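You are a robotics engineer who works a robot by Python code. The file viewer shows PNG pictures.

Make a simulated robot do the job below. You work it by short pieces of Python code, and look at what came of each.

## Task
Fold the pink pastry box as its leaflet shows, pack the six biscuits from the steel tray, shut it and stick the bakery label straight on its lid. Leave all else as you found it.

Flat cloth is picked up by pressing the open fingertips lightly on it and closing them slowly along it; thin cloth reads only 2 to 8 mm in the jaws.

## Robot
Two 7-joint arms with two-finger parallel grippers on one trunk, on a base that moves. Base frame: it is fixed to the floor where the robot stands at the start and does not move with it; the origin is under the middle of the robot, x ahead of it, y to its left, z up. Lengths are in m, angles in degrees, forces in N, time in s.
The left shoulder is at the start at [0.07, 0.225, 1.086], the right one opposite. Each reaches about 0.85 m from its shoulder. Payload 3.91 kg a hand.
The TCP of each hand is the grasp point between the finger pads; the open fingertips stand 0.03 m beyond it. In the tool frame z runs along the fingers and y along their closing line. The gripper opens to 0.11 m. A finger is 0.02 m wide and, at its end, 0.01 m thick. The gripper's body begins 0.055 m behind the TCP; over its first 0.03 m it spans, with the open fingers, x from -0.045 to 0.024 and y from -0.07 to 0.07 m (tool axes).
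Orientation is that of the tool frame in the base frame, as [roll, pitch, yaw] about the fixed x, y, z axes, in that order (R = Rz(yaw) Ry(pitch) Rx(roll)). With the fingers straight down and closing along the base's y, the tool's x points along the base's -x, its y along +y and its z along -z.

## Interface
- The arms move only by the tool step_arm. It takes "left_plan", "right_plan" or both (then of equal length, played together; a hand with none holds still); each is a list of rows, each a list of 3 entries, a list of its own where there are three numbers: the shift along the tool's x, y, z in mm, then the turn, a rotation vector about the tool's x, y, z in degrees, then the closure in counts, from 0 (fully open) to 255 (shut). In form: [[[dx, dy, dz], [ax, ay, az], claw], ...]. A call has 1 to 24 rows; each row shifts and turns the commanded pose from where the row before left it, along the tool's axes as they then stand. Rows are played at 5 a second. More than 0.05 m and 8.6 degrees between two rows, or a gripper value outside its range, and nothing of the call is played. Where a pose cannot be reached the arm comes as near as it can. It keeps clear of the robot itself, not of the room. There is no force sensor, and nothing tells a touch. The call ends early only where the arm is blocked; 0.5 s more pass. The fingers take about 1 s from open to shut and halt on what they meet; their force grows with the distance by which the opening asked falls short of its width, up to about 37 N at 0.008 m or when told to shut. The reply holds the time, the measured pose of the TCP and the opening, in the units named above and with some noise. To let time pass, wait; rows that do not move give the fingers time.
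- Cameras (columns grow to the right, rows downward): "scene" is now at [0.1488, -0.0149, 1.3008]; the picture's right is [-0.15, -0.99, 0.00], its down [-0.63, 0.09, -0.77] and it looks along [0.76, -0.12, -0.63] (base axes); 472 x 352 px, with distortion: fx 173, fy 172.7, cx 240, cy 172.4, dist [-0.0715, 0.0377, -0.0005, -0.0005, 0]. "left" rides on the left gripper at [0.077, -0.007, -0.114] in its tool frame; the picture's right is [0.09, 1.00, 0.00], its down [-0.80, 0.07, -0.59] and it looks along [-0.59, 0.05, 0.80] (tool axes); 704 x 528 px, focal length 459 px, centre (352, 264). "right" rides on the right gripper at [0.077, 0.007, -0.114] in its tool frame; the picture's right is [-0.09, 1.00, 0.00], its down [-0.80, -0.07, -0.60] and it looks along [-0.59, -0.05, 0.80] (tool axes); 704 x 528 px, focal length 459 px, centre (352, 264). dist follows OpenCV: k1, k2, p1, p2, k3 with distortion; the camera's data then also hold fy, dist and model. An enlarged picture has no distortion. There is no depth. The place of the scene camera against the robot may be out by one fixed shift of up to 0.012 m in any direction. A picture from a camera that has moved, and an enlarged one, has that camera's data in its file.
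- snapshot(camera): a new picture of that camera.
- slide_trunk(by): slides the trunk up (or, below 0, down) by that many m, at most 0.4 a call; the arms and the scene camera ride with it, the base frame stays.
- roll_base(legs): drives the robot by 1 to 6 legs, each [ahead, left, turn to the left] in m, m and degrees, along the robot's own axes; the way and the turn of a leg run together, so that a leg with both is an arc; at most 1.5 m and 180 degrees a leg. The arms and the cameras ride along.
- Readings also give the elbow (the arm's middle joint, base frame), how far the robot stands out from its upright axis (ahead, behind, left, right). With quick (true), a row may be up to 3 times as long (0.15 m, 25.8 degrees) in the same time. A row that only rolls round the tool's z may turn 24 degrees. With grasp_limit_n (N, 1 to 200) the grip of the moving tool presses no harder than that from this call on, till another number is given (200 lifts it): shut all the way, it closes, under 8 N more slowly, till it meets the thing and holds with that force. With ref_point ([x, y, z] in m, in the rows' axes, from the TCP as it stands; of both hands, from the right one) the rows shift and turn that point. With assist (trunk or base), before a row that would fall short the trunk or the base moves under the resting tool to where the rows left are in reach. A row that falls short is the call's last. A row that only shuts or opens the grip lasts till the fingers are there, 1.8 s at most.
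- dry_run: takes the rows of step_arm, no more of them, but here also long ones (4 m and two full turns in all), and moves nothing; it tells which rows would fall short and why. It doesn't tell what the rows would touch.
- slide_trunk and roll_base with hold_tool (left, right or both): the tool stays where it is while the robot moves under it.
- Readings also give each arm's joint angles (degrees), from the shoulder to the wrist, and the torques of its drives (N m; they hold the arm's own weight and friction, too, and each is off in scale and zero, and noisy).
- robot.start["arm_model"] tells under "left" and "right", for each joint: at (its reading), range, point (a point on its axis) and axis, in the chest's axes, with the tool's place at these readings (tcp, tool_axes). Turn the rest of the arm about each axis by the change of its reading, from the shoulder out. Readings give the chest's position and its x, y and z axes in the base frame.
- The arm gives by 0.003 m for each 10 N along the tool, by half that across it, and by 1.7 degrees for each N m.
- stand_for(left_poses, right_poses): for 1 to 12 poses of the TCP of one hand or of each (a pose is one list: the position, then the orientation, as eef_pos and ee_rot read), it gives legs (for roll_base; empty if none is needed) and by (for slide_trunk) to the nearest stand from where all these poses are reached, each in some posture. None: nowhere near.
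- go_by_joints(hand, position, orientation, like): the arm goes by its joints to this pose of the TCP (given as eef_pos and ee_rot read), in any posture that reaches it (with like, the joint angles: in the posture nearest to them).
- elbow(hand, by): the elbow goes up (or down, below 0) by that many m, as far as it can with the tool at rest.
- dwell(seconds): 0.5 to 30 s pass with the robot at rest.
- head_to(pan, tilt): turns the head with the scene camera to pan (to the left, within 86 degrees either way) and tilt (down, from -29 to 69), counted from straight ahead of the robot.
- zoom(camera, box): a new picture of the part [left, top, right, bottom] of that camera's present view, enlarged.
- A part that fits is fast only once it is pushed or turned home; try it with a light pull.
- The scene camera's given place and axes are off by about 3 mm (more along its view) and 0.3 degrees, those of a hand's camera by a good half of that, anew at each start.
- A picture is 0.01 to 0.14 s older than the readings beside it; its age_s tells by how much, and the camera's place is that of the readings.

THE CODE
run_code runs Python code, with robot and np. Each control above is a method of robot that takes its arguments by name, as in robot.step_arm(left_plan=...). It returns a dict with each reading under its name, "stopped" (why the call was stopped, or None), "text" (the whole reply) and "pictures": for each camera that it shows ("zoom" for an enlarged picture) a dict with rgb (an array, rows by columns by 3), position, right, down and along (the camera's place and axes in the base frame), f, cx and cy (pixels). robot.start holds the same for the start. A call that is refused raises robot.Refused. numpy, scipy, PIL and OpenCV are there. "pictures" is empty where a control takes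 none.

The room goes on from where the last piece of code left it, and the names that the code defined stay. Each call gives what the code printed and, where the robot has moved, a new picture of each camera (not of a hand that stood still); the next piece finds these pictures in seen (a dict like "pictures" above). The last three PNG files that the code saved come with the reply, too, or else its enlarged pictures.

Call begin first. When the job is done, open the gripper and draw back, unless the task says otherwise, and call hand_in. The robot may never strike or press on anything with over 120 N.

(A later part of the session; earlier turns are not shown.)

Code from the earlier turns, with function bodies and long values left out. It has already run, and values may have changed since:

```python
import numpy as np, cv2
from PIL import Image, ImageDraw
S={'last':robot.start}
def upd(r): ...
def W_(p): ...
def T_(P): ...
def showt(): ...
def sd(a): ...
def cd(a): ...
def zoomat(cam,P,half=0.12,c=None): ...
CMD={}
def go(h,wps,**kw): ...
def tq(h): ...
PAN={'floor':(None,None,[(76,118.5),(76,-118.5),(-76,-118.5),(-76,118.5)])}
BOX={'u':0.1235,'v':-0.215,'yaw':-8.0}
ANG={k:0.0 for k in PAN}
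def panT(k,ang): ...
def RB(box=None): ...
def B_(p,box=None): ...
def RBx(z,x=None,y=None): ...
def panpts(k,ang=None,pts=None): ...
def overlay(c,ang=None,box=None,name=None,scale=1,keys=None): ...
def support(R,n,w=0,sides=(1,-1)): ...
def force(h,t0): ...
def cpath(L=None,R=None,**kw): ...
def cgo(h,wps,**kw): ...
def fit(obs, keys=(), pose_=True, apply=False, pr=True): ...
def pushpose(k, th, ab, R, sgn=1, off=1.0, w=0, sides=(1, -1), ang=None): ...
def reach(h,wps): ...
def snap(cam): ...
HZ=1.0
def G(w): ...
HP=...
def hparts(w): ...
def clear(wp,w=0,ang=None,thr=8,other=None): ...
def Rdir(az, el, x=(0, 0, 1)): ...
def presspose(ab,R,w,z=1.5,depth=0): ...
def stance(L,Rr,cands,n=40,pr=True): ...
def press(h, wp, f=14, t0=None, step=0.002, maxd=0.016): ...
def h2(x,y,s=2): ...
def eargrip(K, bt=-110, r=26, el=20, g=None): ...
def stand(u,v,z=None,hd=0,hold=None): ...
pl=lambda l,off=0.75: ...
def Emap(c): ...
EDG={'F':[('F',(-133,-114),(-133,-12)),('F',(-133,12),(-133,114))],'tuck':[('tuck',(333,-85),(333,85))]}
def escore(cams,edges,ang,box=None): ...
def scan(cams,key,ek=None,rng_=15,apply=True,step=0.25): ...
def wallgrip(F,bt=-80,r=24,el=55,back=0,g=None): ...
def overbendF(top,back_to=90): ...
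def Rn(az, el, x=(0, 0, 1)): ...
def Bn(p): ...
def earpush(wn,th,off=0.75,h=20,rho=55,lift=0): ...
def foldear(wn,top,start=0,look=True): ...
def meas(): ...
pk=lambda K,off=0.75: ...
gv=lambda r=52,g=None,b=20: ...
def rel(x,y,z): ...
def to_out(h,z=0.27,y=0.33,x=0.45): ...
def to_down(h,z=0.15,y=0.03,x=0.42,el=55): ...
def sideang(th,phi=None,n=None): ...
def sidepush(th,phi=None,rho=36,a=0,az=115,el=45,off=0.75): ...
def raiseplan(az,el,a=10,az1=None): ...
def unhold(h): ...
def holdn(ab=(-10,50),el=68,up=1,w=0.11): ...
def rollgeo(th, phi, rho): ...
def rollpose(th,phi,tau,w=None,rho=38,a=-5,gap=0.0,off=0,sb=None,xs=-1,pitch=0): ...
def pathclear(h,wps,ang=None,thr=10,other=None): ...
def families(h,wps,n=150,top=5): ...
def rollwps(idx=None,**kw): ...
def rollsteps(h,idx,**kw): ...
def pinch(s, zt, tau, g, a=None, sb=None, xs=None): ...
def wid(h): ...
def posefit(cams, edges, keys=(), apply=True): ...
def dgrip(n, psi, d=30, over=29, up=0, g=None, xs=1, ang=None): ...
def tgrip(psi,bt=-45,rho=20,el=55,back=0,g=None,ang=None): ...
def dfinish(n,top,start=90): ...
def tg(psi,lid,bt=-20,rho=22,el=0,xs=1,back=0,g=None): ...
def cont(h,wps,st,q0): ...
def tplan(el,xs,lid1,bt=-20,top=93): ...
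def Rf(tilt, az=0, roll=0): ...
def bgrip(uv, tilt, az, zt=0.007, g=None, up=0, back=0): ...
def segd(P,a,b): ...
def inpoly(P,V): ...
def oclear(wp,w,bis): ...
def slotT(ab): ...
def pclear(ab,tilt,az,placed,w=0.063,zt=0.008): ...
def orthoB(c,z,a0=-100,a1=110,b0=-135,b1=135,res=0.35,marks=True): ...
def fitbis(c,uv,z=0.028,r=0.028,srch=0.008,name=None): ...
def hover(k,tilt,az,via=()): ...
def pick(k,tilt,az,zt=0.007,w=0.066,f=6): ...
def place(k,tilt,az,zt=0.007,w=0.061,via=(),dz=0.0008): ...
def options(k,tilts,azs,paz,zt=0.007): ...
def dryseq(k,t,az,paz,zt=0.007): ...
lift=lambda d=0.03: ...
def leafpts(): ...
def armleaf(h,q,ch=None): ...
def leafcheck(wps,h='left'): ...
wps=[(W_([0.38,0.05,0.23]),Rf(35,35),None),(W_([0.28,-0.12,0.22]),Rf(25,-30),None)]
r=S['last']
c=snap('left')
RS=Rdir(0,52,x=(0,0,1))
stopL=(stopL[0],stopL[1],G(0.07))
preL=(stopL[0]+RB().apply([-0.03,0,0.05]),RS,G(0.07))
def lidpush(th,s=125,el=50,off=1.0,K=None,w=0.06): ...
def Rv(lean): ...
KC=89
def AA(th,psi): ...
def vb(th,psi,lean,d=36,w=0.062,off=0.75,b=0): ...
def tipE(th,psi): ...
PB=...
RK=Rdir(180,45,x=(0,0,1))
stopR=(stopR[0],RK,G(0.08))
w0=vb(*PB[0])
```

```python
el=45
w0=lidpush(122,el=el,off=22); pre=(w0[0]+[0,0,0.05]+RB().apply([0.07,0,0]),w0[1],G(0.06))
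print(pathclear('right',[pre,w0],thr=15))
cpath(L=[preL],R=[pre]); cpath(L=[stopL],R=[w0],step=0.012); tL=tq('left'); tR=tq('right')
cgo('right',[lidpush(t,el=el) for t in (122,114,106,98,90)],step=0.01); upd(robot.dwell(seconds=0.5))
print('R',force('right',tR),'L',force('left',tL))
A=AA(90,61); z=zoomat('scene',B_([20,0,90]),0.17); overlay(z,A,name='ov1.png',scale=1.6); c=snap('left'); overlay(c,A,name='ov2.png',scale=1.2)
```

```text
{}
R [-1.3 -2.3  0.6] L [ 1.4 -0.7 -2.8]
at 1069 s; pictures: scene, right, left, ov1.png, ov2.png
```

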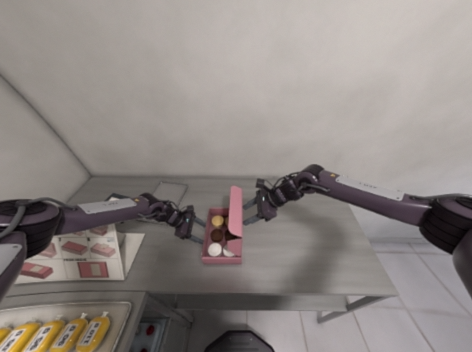

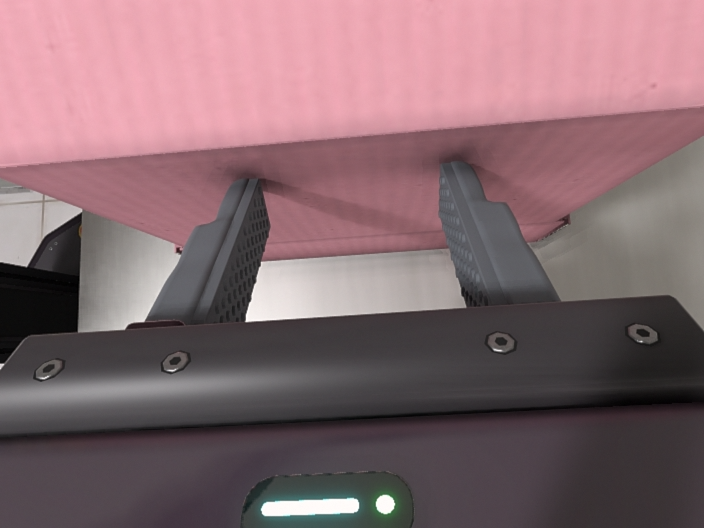

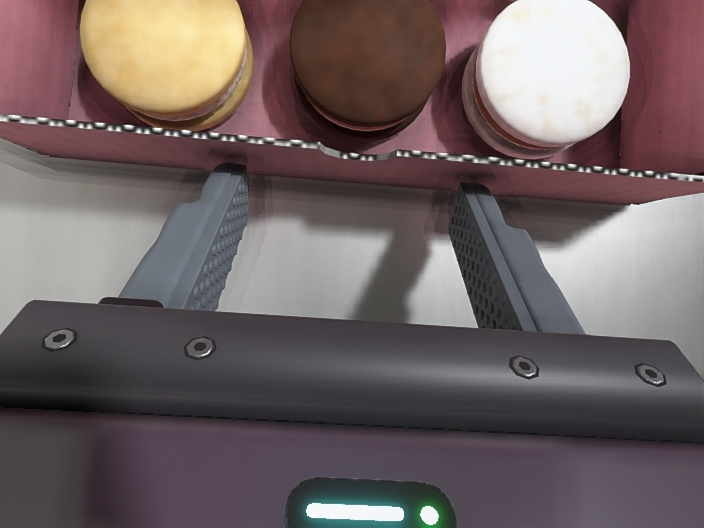

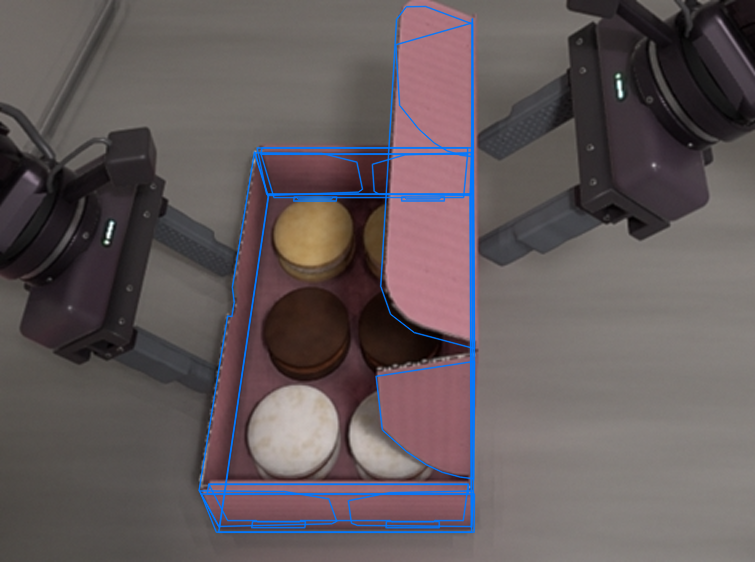

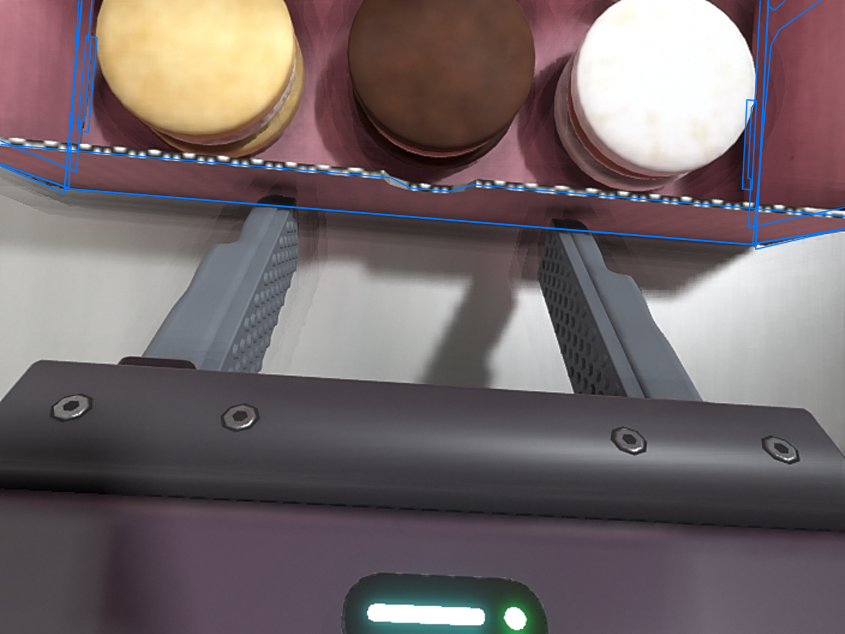

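```python
cgo('right',[lidpush(t,el=el) for t in (82,74,66)],step=0.008); upd(robot.dwell(seconds=0.5)); print('R',force('right',tR),'L',force('left',tL))
z=zoomat('scene',B_([10,0,80]),0.15); Image.fromarray(cv2.resize(z['rgb'],None,fx=1.6,fy=1.6,interpolation=cv2.INTER_CUBIC)).save('o1.png')
cgo('right',[lidpush(t,el=el) for t in (58,51,44)],step=0.008); upd(robot.dwell(seconds=0.5)); print('R',force('right',tR),'L',force('left',tL))
A=AA(44,61); z=zoomat('scene',B_([0,0,70]),0.15); overlay(z,A,name='ov1.png',scale=1.6)
```

```text
R [-0.5 -2.2 -0.6] L [ 2.  -0.3 -2.9]
R [-1.  -3.  -0.2] L [ 1.3  0.1 -2.1]
at 1074 s; pictures: scene, right, o1.png, ov1.png
```

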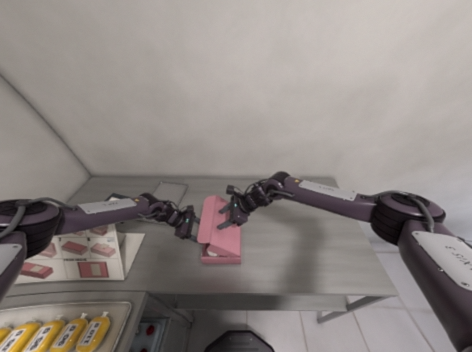

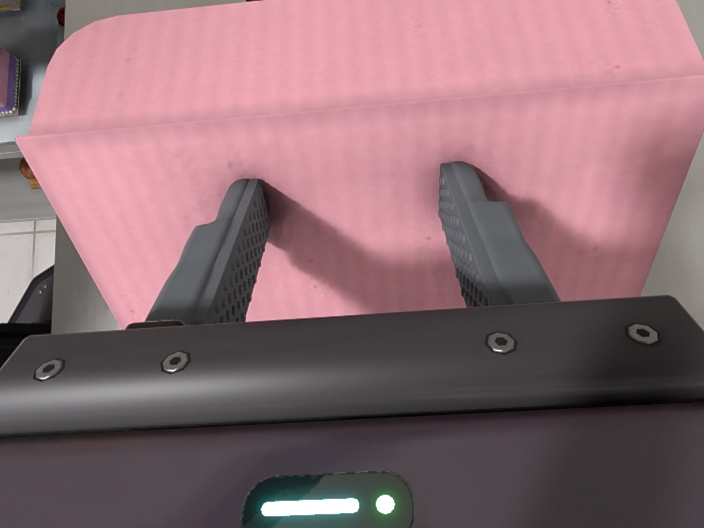

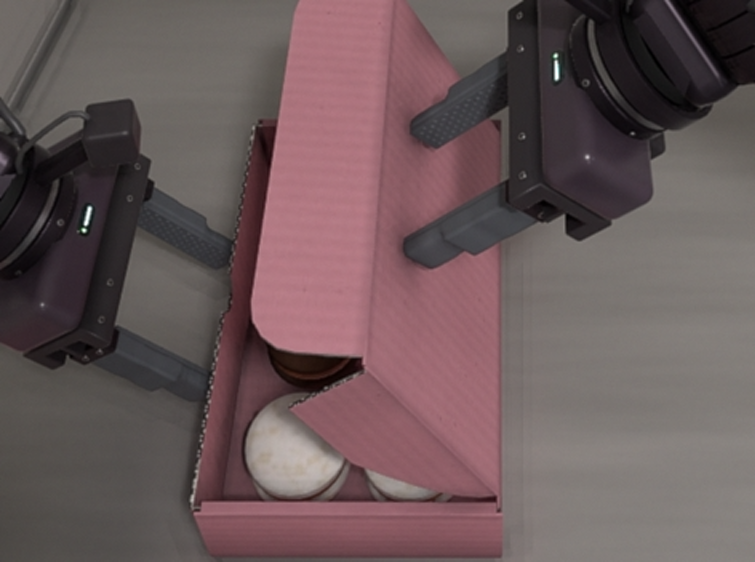

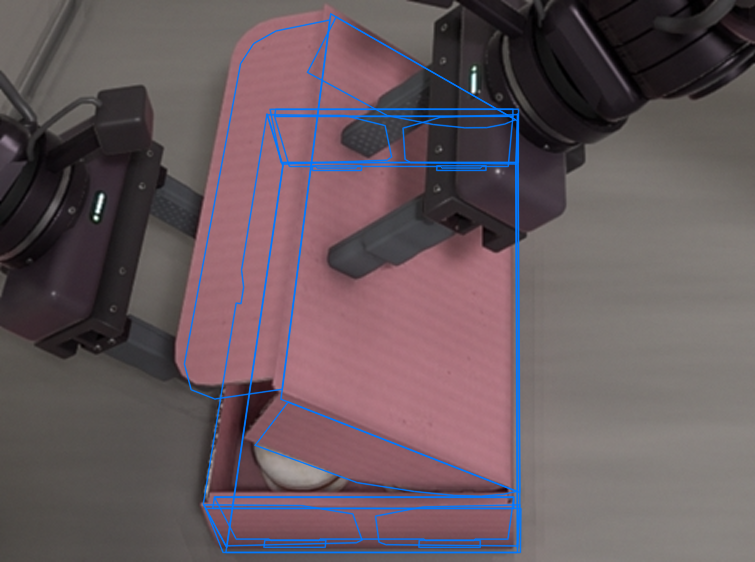

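```python
cgo('right',[lidpush(t,el=el) for t in (52,60,68,76,84)],step=0.012)
RK=Rdir(180,45,x=(0,0,1))
kp=lambda off,K=89:(lambda p:(p[0],RK,G(0.08)))(pushpose('K',K,(76+42,0),RK,sgn=1,off=off,w=0.08))
cgo('right',[(kp(30)[0]+[0,0,0.07],RK,G(0.08)),kp(25)],step=0.02)
ANG.update(K=89,lid=22)
w1=(B_([-85,95,150]),Rv(0),G(0.11))
wps=[(stopL[0]+RB().apply([-0.035,0,0.04]),None,None),(B_([-125,60,150]),Rdir(45,70,x=(0,0,1)),G(0.11)),(B_([-110,120,130]),Rv(8),None)]
print(pathclear('left',wps[1:],thr=20)); cgo('left',wps); upd(robot.dwell(seconds=0.6))
e1=snap('left'); e2=snap('right'); overlay(e1,name='ov1.png',scale=1.4); overlay(e2,name='ov2.png',scale=1.2); z=zoomat('scene',B_([0,0,90]),0.16); overlay(z,name='ov3.png',scale=1.6)
```

```text
{'f+:F': 0.1, 'f-:F': 8.4}
at 1084 s; pictures: scene, right, left, ov1.png, ov2.png, ov3.png
```

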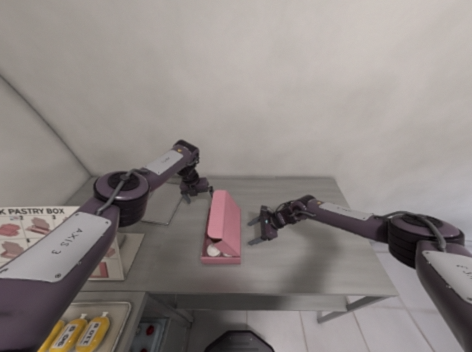

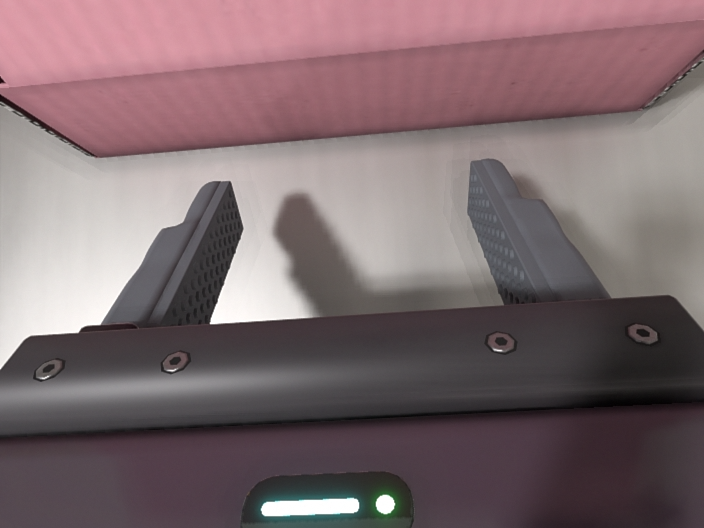

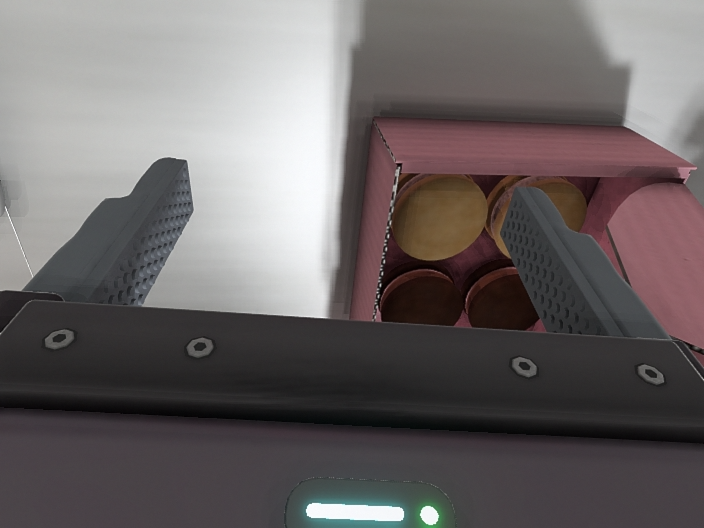

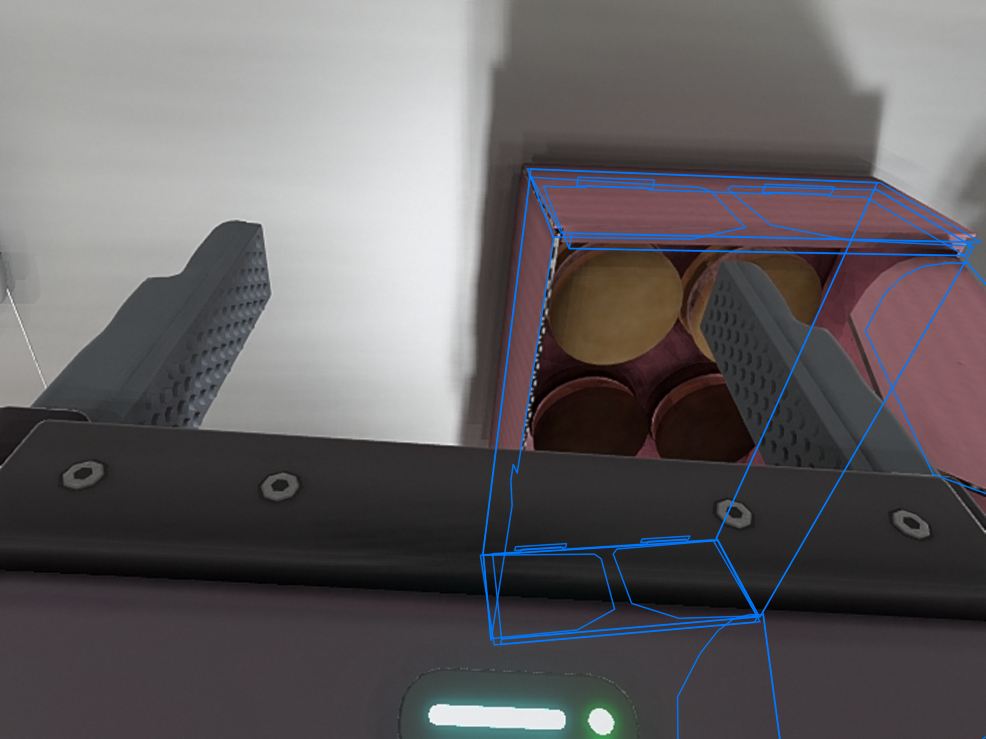

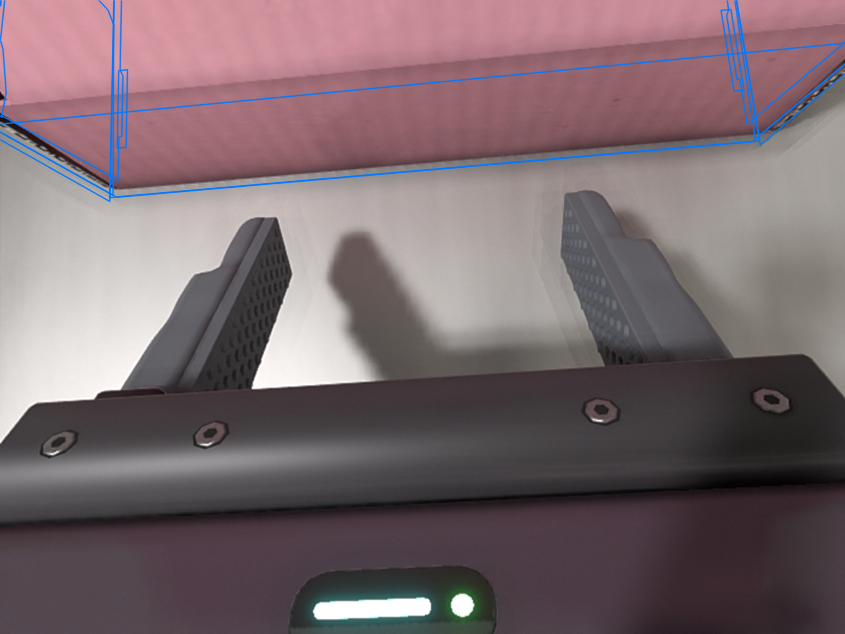

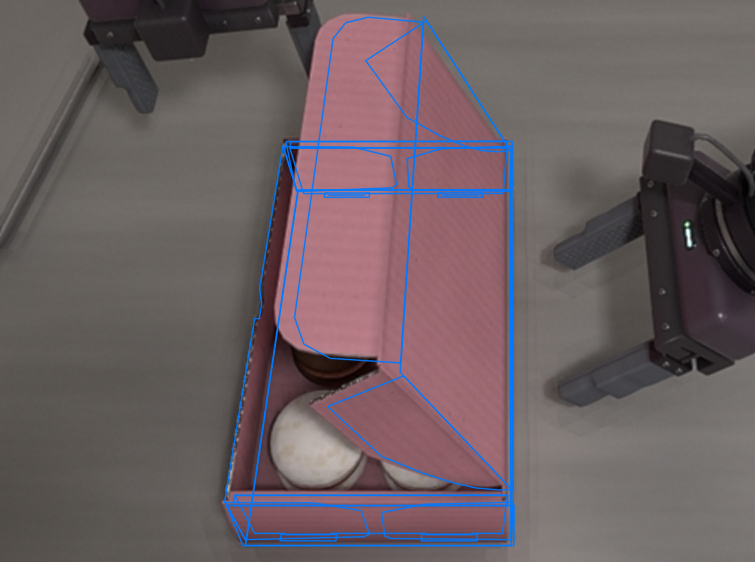

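```python
es=[]
for pt,R in (((-135,95,170),RBx([0.25,-0.1,-1],x=[0.5,1,0])),((-70,100,255),RBx([0.12,0.12,-1],x=[0,1,0]))):
    wp=(B_(pt),R,None); print(pathclear('left',[wp],thr=20),reach('left',[wp]))
    cgo('left',[wp]); upd(robot.dwell(seconds=0.6)); es.append(snap('left'))
ANG.update(K=91,lid=25,F=89.5); BOX.update(v=-0.2745,u=0.2205)
for i,c in enumerate(es): overlay(c,name='ov%d.png'%(i+1),scale=1.6)
```

```text
{} True
{'f+:tuck': 1.4} True
at 1089 s; pictures: scene, left, ov1.png, ov2.png
```

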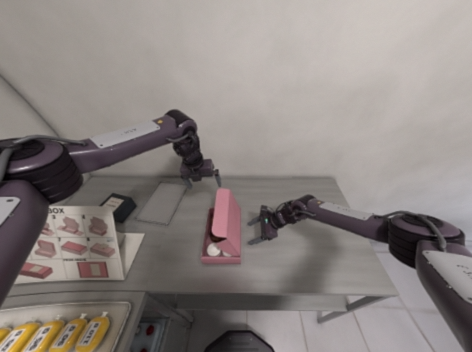

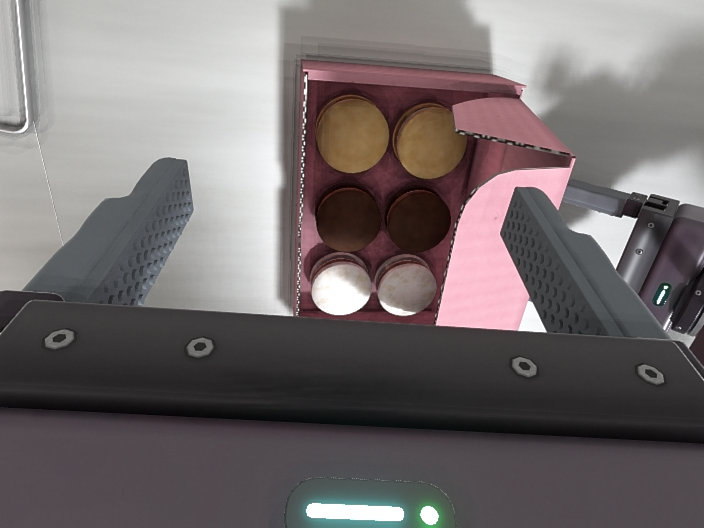

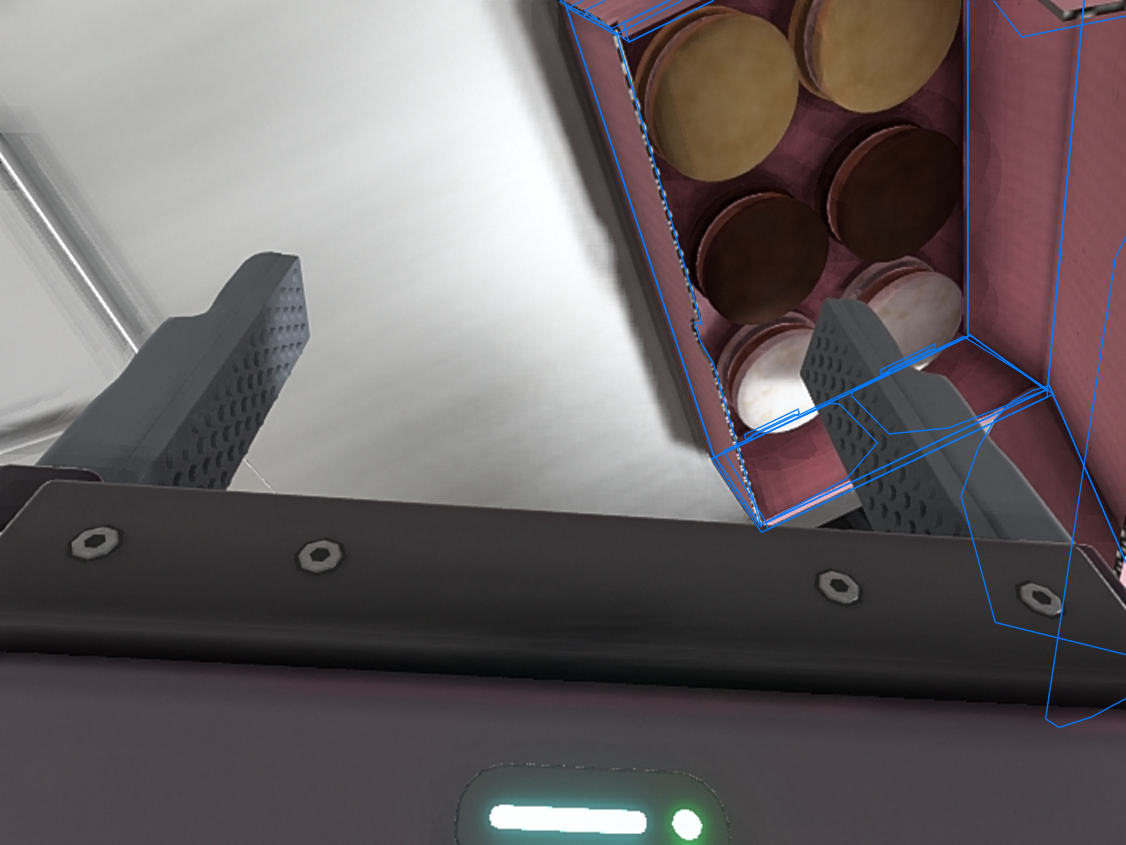

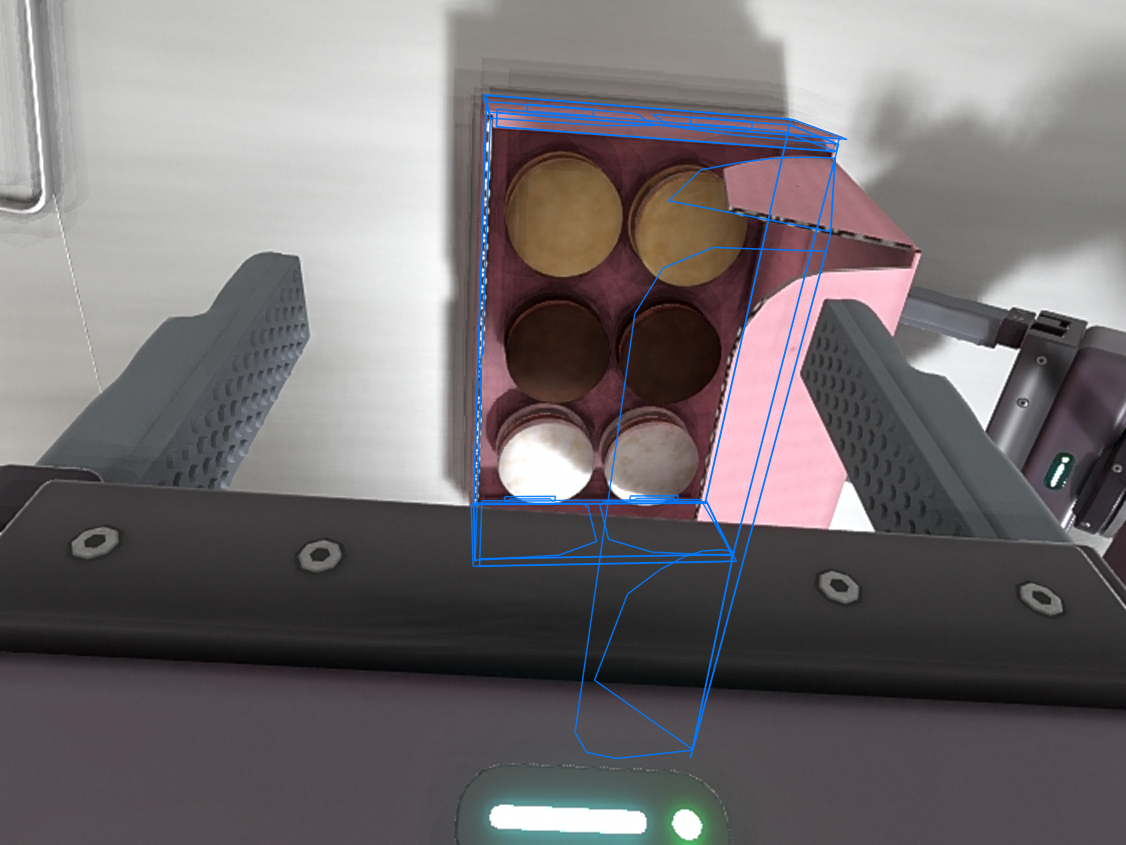

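```python
cgo('left',[(CMD['left'][0]+[0,0,0.025],None,None)],step=0.01); upd(robot.dwell(seconds=0.7)); e3=snap('left')
for c in (es[1],e3):
    best=max(((escore([c],EDG['dL']+EDG['tuck'],{**ANG,'lid':l,'tuck':t,'dL':d}),l,t,d) for l in np.arange(5,28,0.5) for t in np.arange(50,70,1.5) for d in (91,93,95)))
    print(best)
ANG.update(lid=best[1],tuck=best[2],dL=best[3]); overlay(e3,name='ov1.png',scale=1.8)
e4=snap('right'); overlay(e4,name='ov2.png',scale=1.3); z=zoomat('scene',B_([0,0,100]),0.16); overlay(z,name='ov3.png',scale=1.6)
```

```text
(np.float32(15.781111), np.float64(14.5), np.float64(68.0), 93)
(np.float32(18.150284), np.float64(14.5), np.float64(69.5), 93)
at 1091 s; pictures: scene, left, ov1.png, ov2.png, ov3.png
```

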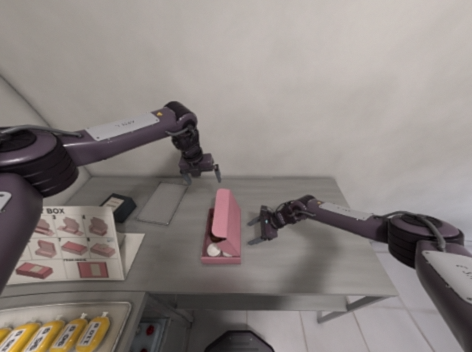

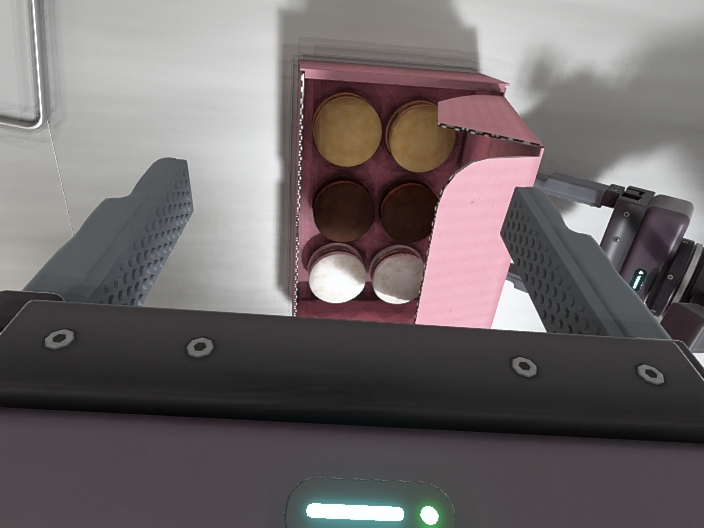

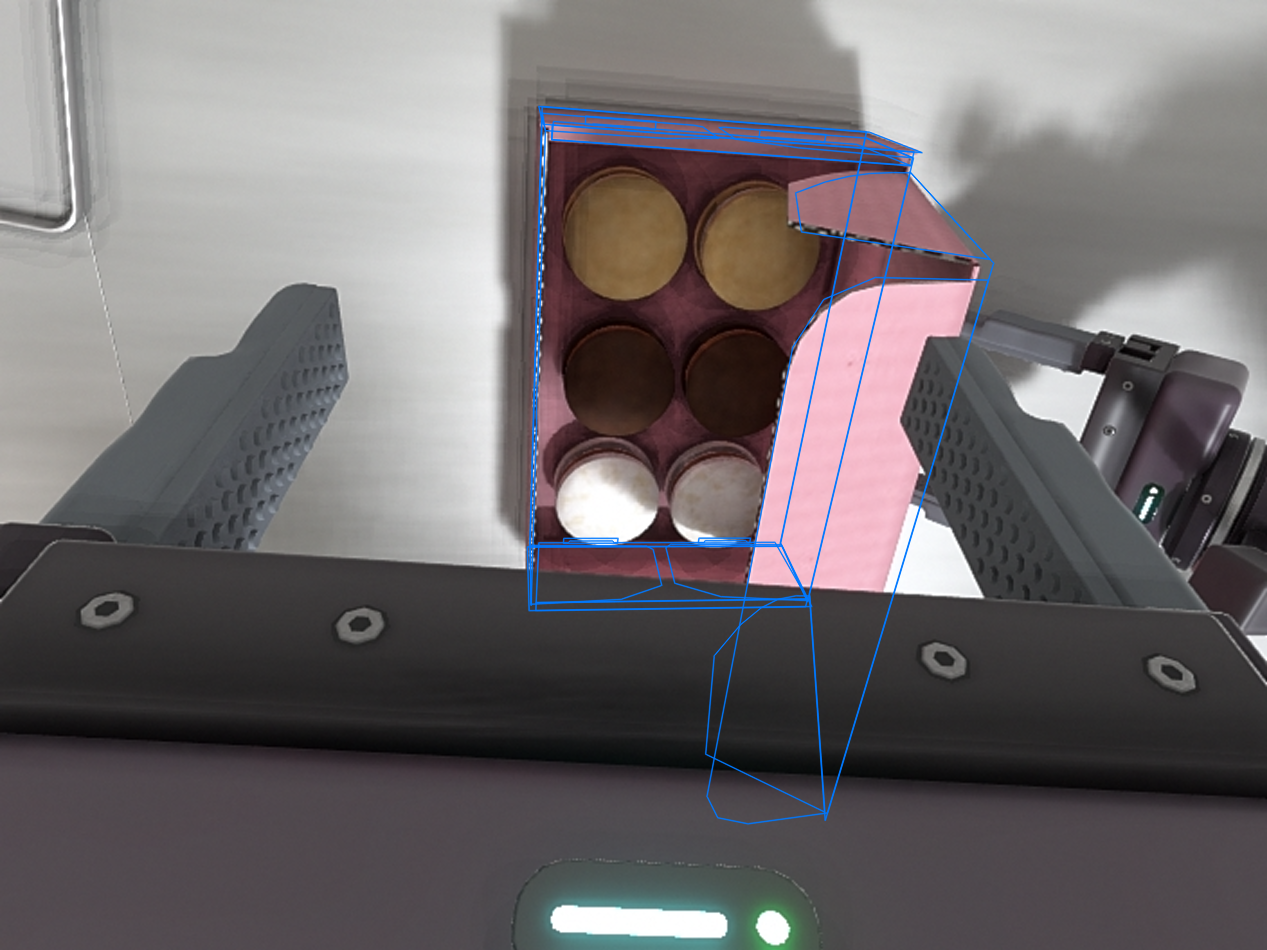

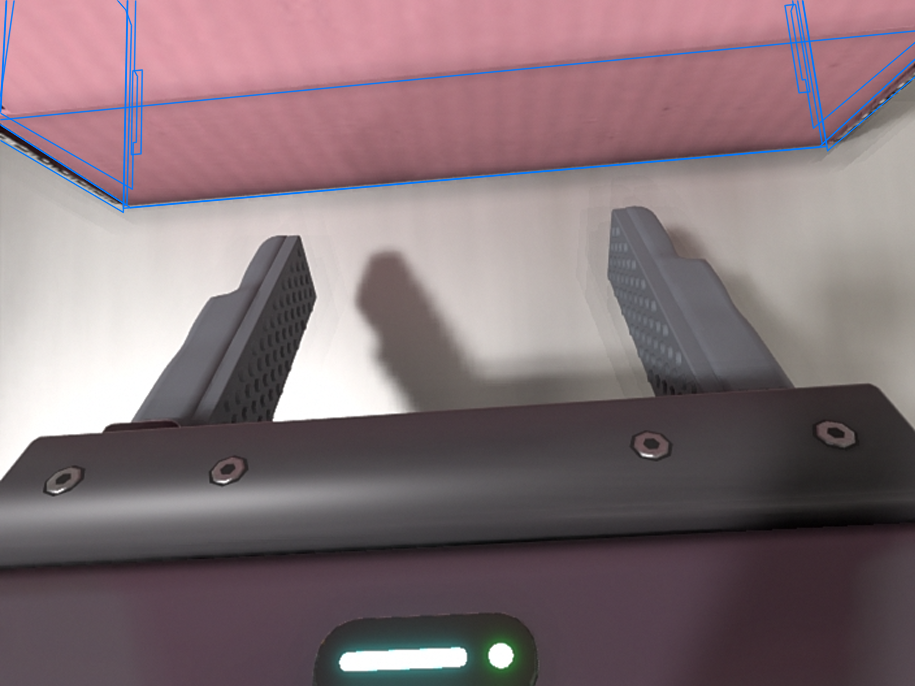

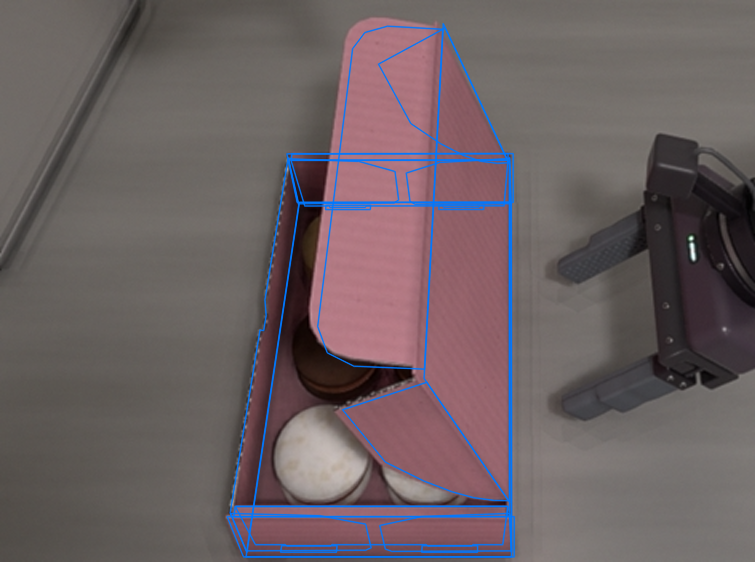

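```python
obs=[(e3,'lid',(281,110.5),(543.3,146)),(e3,'tuck',(281,106),(540,156)),(e3,'dL',(259,159.5),(438.3,123.9)),
     (e3,'tuck',((333,87),(333,-87)),(435,211)),(e3,'tuck',((333,87),(333,-87)),(416.7,322)),
     (es[1],'lid',(281,110.5),(574,156)),(es[1],'dL',(259,159.5),(455.5,131)),(es[1],'tuck',((333,87),(333,-87)),(457,225)),(es[1],'tuck',((333,87),(333,-87)),(436,322)),
     (z,'lid',(281,-110.5),(415/1.6,375/1.6)),(z,'lid',(281,110.5),(436/1.6,22/1.6)),(z,'tuck',((333,87),(333,-87)),(311/1.6,310/1.6)),(z,'tuck',((333,87),(333,-87)),(345/1.6,45/1.6))]
fit(obs,keys=('lid','tuck','dL'),pose_=False)
fit(obs,keys=('K','lid','tuck','dL'),pose_=False)
print(panpts('lid',None,[(133,0),(281,0)]).round(1))
for c in (e1,es[0],e3): scan([c],'F',apply=False)
```

```text
{'u': 0.2205, 'v': -0.2745, 'yaw': -90.3} {'lid': 16.1, 'tuck': 59.2, 'dL': 91.3} res mm [-0.2 -0.6  0.  -0.9  0.1  0.1  0.7 -0.9  0.1 -0.6  0.5 -0.   0.1 -0.   0.1  1.7  0.1  1.3  0.   0.4]
{'u': 0.2205, 'v': -0.2745, 'yaw': -90.3} {'K': 97.6, 'lid': 6.9, 'tuck': 62.4, 'dL': 90.4} res mm [ 0.2 -0.3  0.5 -0.5 -0.4  0.   0.6 -0.9  0.6 -0.2  0.  -0.1  0.2  0.  -0.2  1.1 -0.2  0.4 -0.4  0. ]
[[ 75.    0.   58. ]
 [ 35.5   0.  200.6]]
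F 89.5 peak 14.8 med 2.2 per cam [(89.5, 15)]
F 89.0 peak 33.1 med 6.5 per cam [(89.0, 33)]
F 89.0 peak 31.7 med 8.5 per cam [(89.0, 32)]
at 1091 s; pictures: none, as the robot has not moved
```

```python
ANG.update(K=91.5,lid=15.6,tuck=59.5,dL=91.5,F=89); KC=90.5
def vb(th,psi,lean,d=36,w=0.062,off=0.75,b=0):
    R=Rv(lean); Rm,t=panT('tuck',AA(th,psi)); n=RB().apply(Rm[:,2])
    e=np.array([0,-w/2,0.0305]); s=support(R,n,w,(-1,)); extra=(R.apply(s-e)@n)*1000
    P=Rm@np.array([281+d,b,HZ])+t-Rm[:,2]*(off+extra)
    return (B_(P)-R.apply(e),R,G(w))
PB=[(73,59.5,0),(64,61,0),(56,64,0),(47,69,0),(41,75,1),(37,83,4),(33,92,7),(29,100,11),(25,104,13)]
stopR=kp(1.3,91)
for th,psi,ln in PB+[(21,104,16),(18,102,17),(16,99,18)]: print(th,psi,'tip',tipE(th,psi),clear(vb(th,psi,ln),0.062,AA(th,psi),thr=10,other=(stopR,0.08)))
def safe(h,wps,thr=6,ang=None,**kw):
    pc=pathclear(h,wps,ang=ang,thr=thr); assert not pc,pc
    return cgo(h,wps,**kw)
w0=vb(*PB[0],off=22); up=(np.array([*w0[0][:2],CMD['left'][0][2]]),w0[1],w0[2])
print(go('left',[up,w0]+[vb(*p) for p in PB],dry=True)['text'][:200])
cgo('right',[stopR],step=0.008); safe('left',[up,w0],step=0.02); upd(robot.dwell(seconds=0.5))
c=snap('left'); overlay(c,name='ov1.png',scale=1.3); showt()
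```

```text
73 59.5 tip [-18.3 211.7] {'f-:tuck': 0.0, 'hands': 36.0}
64 61 tip [-41.3 193.7] {'f-:tuck': -0.1, 'hands': 56.0}
56 64 tip [-58.8 173.5] {'f-:tuck': -0.0, 'hands': 70.0}
47 69 tip [-73.6 146.8] {'f-:tuck': -0.0, 'hands': 79.0}
41 75 tip [-79.3 126. ] {'f+:lid': 6.2, 'f-:tuck': 0.0, 'hands': 82.0}
37 83 tip [-78.8 109.7] {'f+:lid': 4.3, 'f-:tuck': -0.0, 'hands': 87.0}
33 92 tip [-75.4  94. ] {'f+:lid': 3.1, 'f-:tuck': -0.0, 'hands': 91.0}
29 100 tip [-70.9  80.6] {'f+:lid': 3.5, 'f-:tuck': -0.0, 'hands': 97.0}
25 104 tip [-68.6  69.5] {'f+:lid': 2.3, 'f-:tuck': -0.0, 'hands': 100.0}
21 104 tip [-69.   59.4] {'f+:lid': 1.5, 'f-:tuck': -0.0, 'hands': 99.0}
18 102 tip [-70.7  52. ] {'f+:lid': -0.6, 'f-:F': 8.1, 'f-:tuck': -0.0, 'hands': 97.0}
16 99 tip [-73.1  47.2] {'f+:lid': 0.3, 'f-:F': 2.9, 'f-:tuck': 0.0, 'hands': 98.0}
every row is in reach
left T [ 0.2208 -0.3083  0.2619] x [ 1. -0. -0.] y [-0. -1. -0.] z [-0.  0. -1.] w 0.0727 q [106.7, 10.0, -115.8, 79.6, -70.4, 20.0, -20.6]
right T [ 0.2193 -0.3812  0.0549] x [0.   0.71 0.7 ] y [ 1.   -0.01 -0.  ] z [ 0.    0.7  -0.71] w 0.0796 q [63.4, 28.8, -100.3, 65.4, -32.2, 24.6, -141.2]
t 1095.4 chestT [-0.3042 -0.3424  0.5304] hdg -36.1
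at 1096 s; pictures: scene, right, left, ov1.png
```

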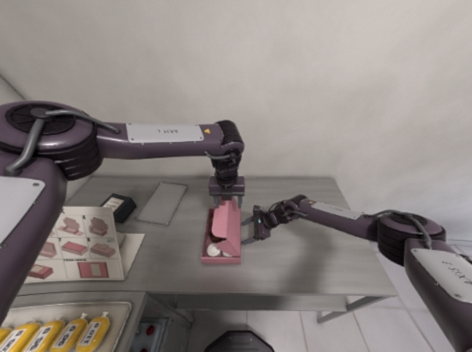

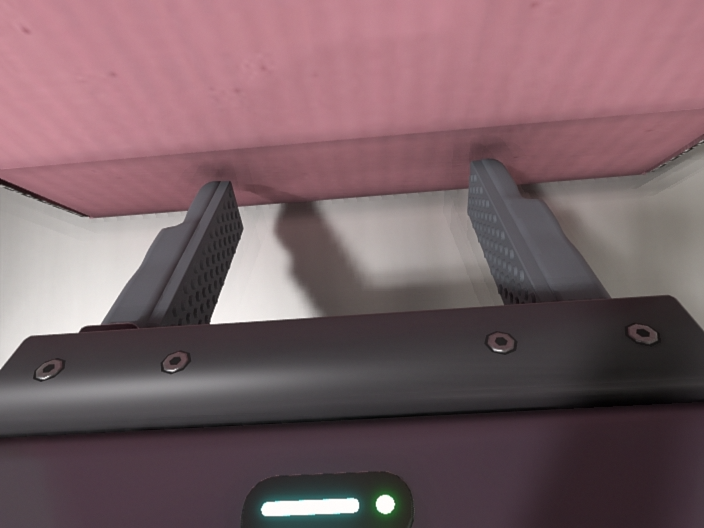

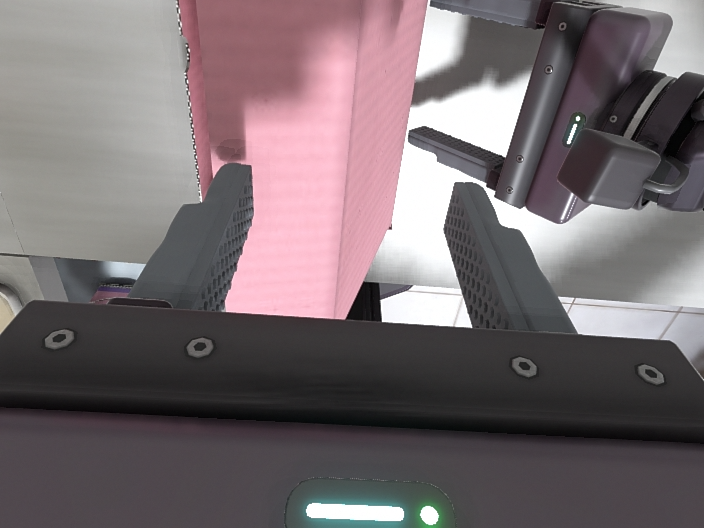

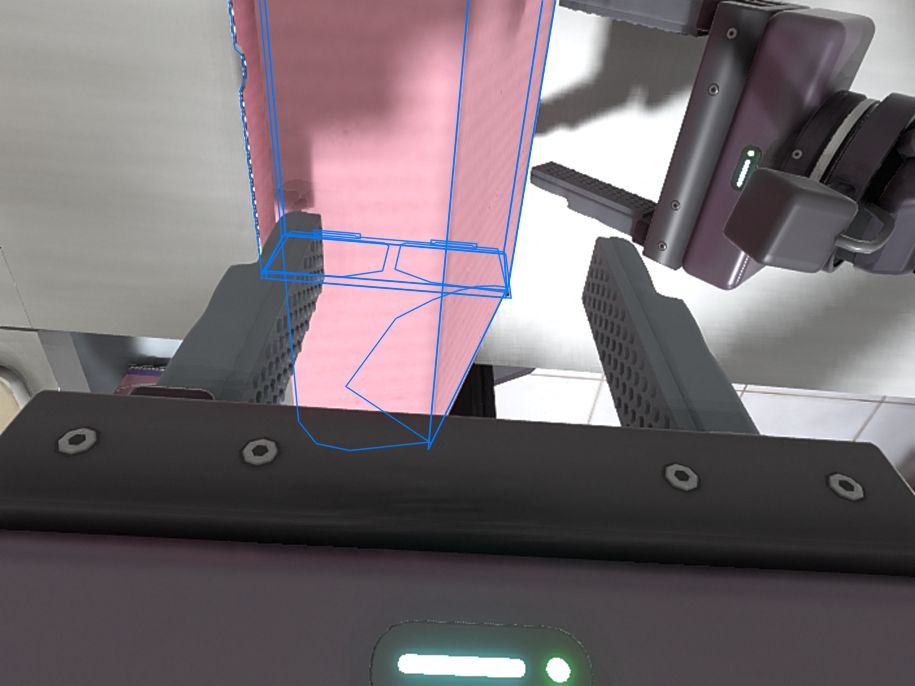

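```python
go('left',[(None,None,G(0.062))],grasp_limit_n=200); upd(robot.dwell(seconds=0.6)); print(wid('left'))
tL=tq('left'); tR=tq('right')
def vlook(th,psi,n=1):
    upd(robot.dwell(seconds=0.5)); print('L',force('left',tL),'R',force('right',tR),wid('left'))
    c=snap('left'); z=zoomat('scene',B_([-10,-60,90]),0.11); A=AA(th,psi)
    overlay(c,A,name='ov%d.png'%n,scale=1.3); overlay(z,A,name='ov%d.png'%(n+1),scale=1.6); return c,z
cgo('left',[vb(*p) for p in PB[:5]],step=0.007,ang=3); c,z=vlook(41,75)
```

```text
62.5
L [-0.1  1.9  1.5] R [ 0.2  0.2 -0.3] 62.5
at 1102 s; pictures: scene, left, ov1.png, ov2.png
```

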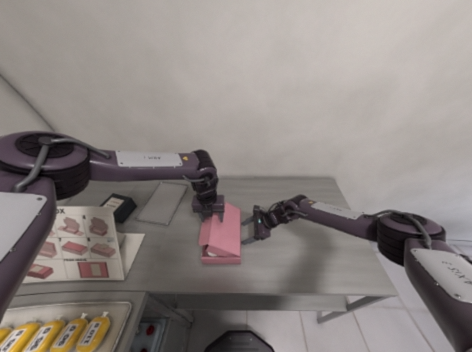

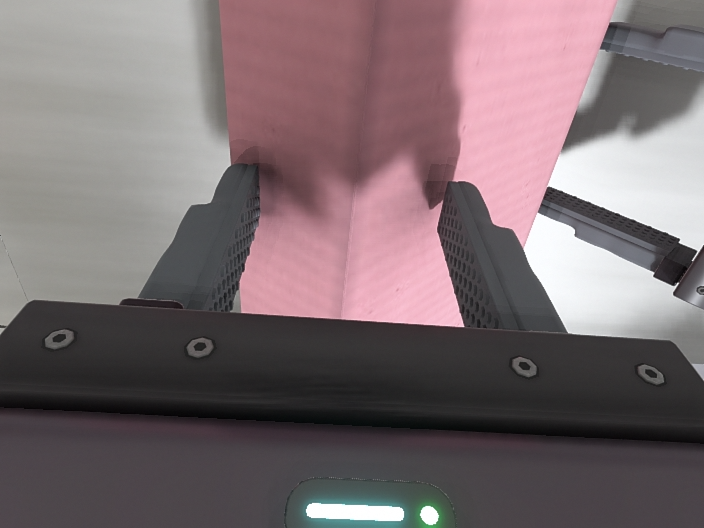

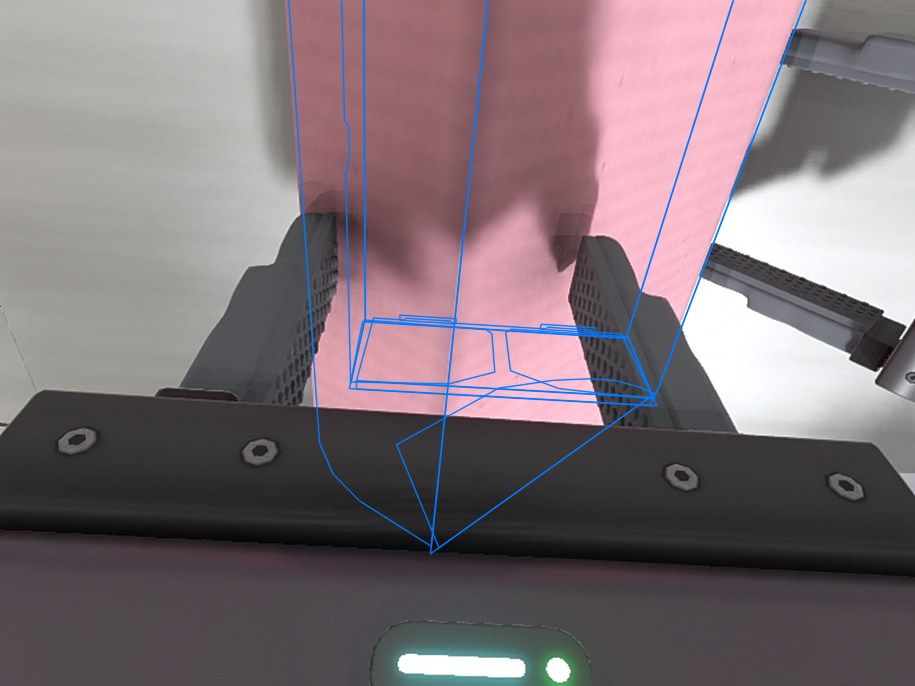

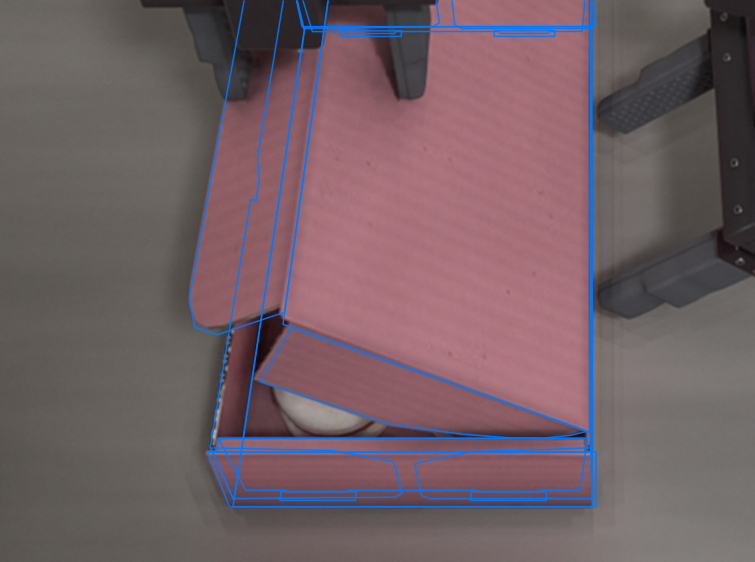

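```python
cgo('left',[vb(*p) for p in PB[5:7]],step=0.005,ang=2); c,z=vlook(33,92)
Image.open('ov2.png').save('ov0.png')
cgo('left',[vb(*p) for p in PB[7:]],step=0.005,ang=2); c,z=vlook(25,104)
```

```text
L [ 1.3  4.6 -0. ] R [-0.2 -0.5  0.1] 62.6
L [ 3.6  3.9 -3. ] R [ 0.3 -0.6 -0.5] 62.6
at 1106 s; pictures: scene, left, ov0.png, ov1.png, ov2.png
```

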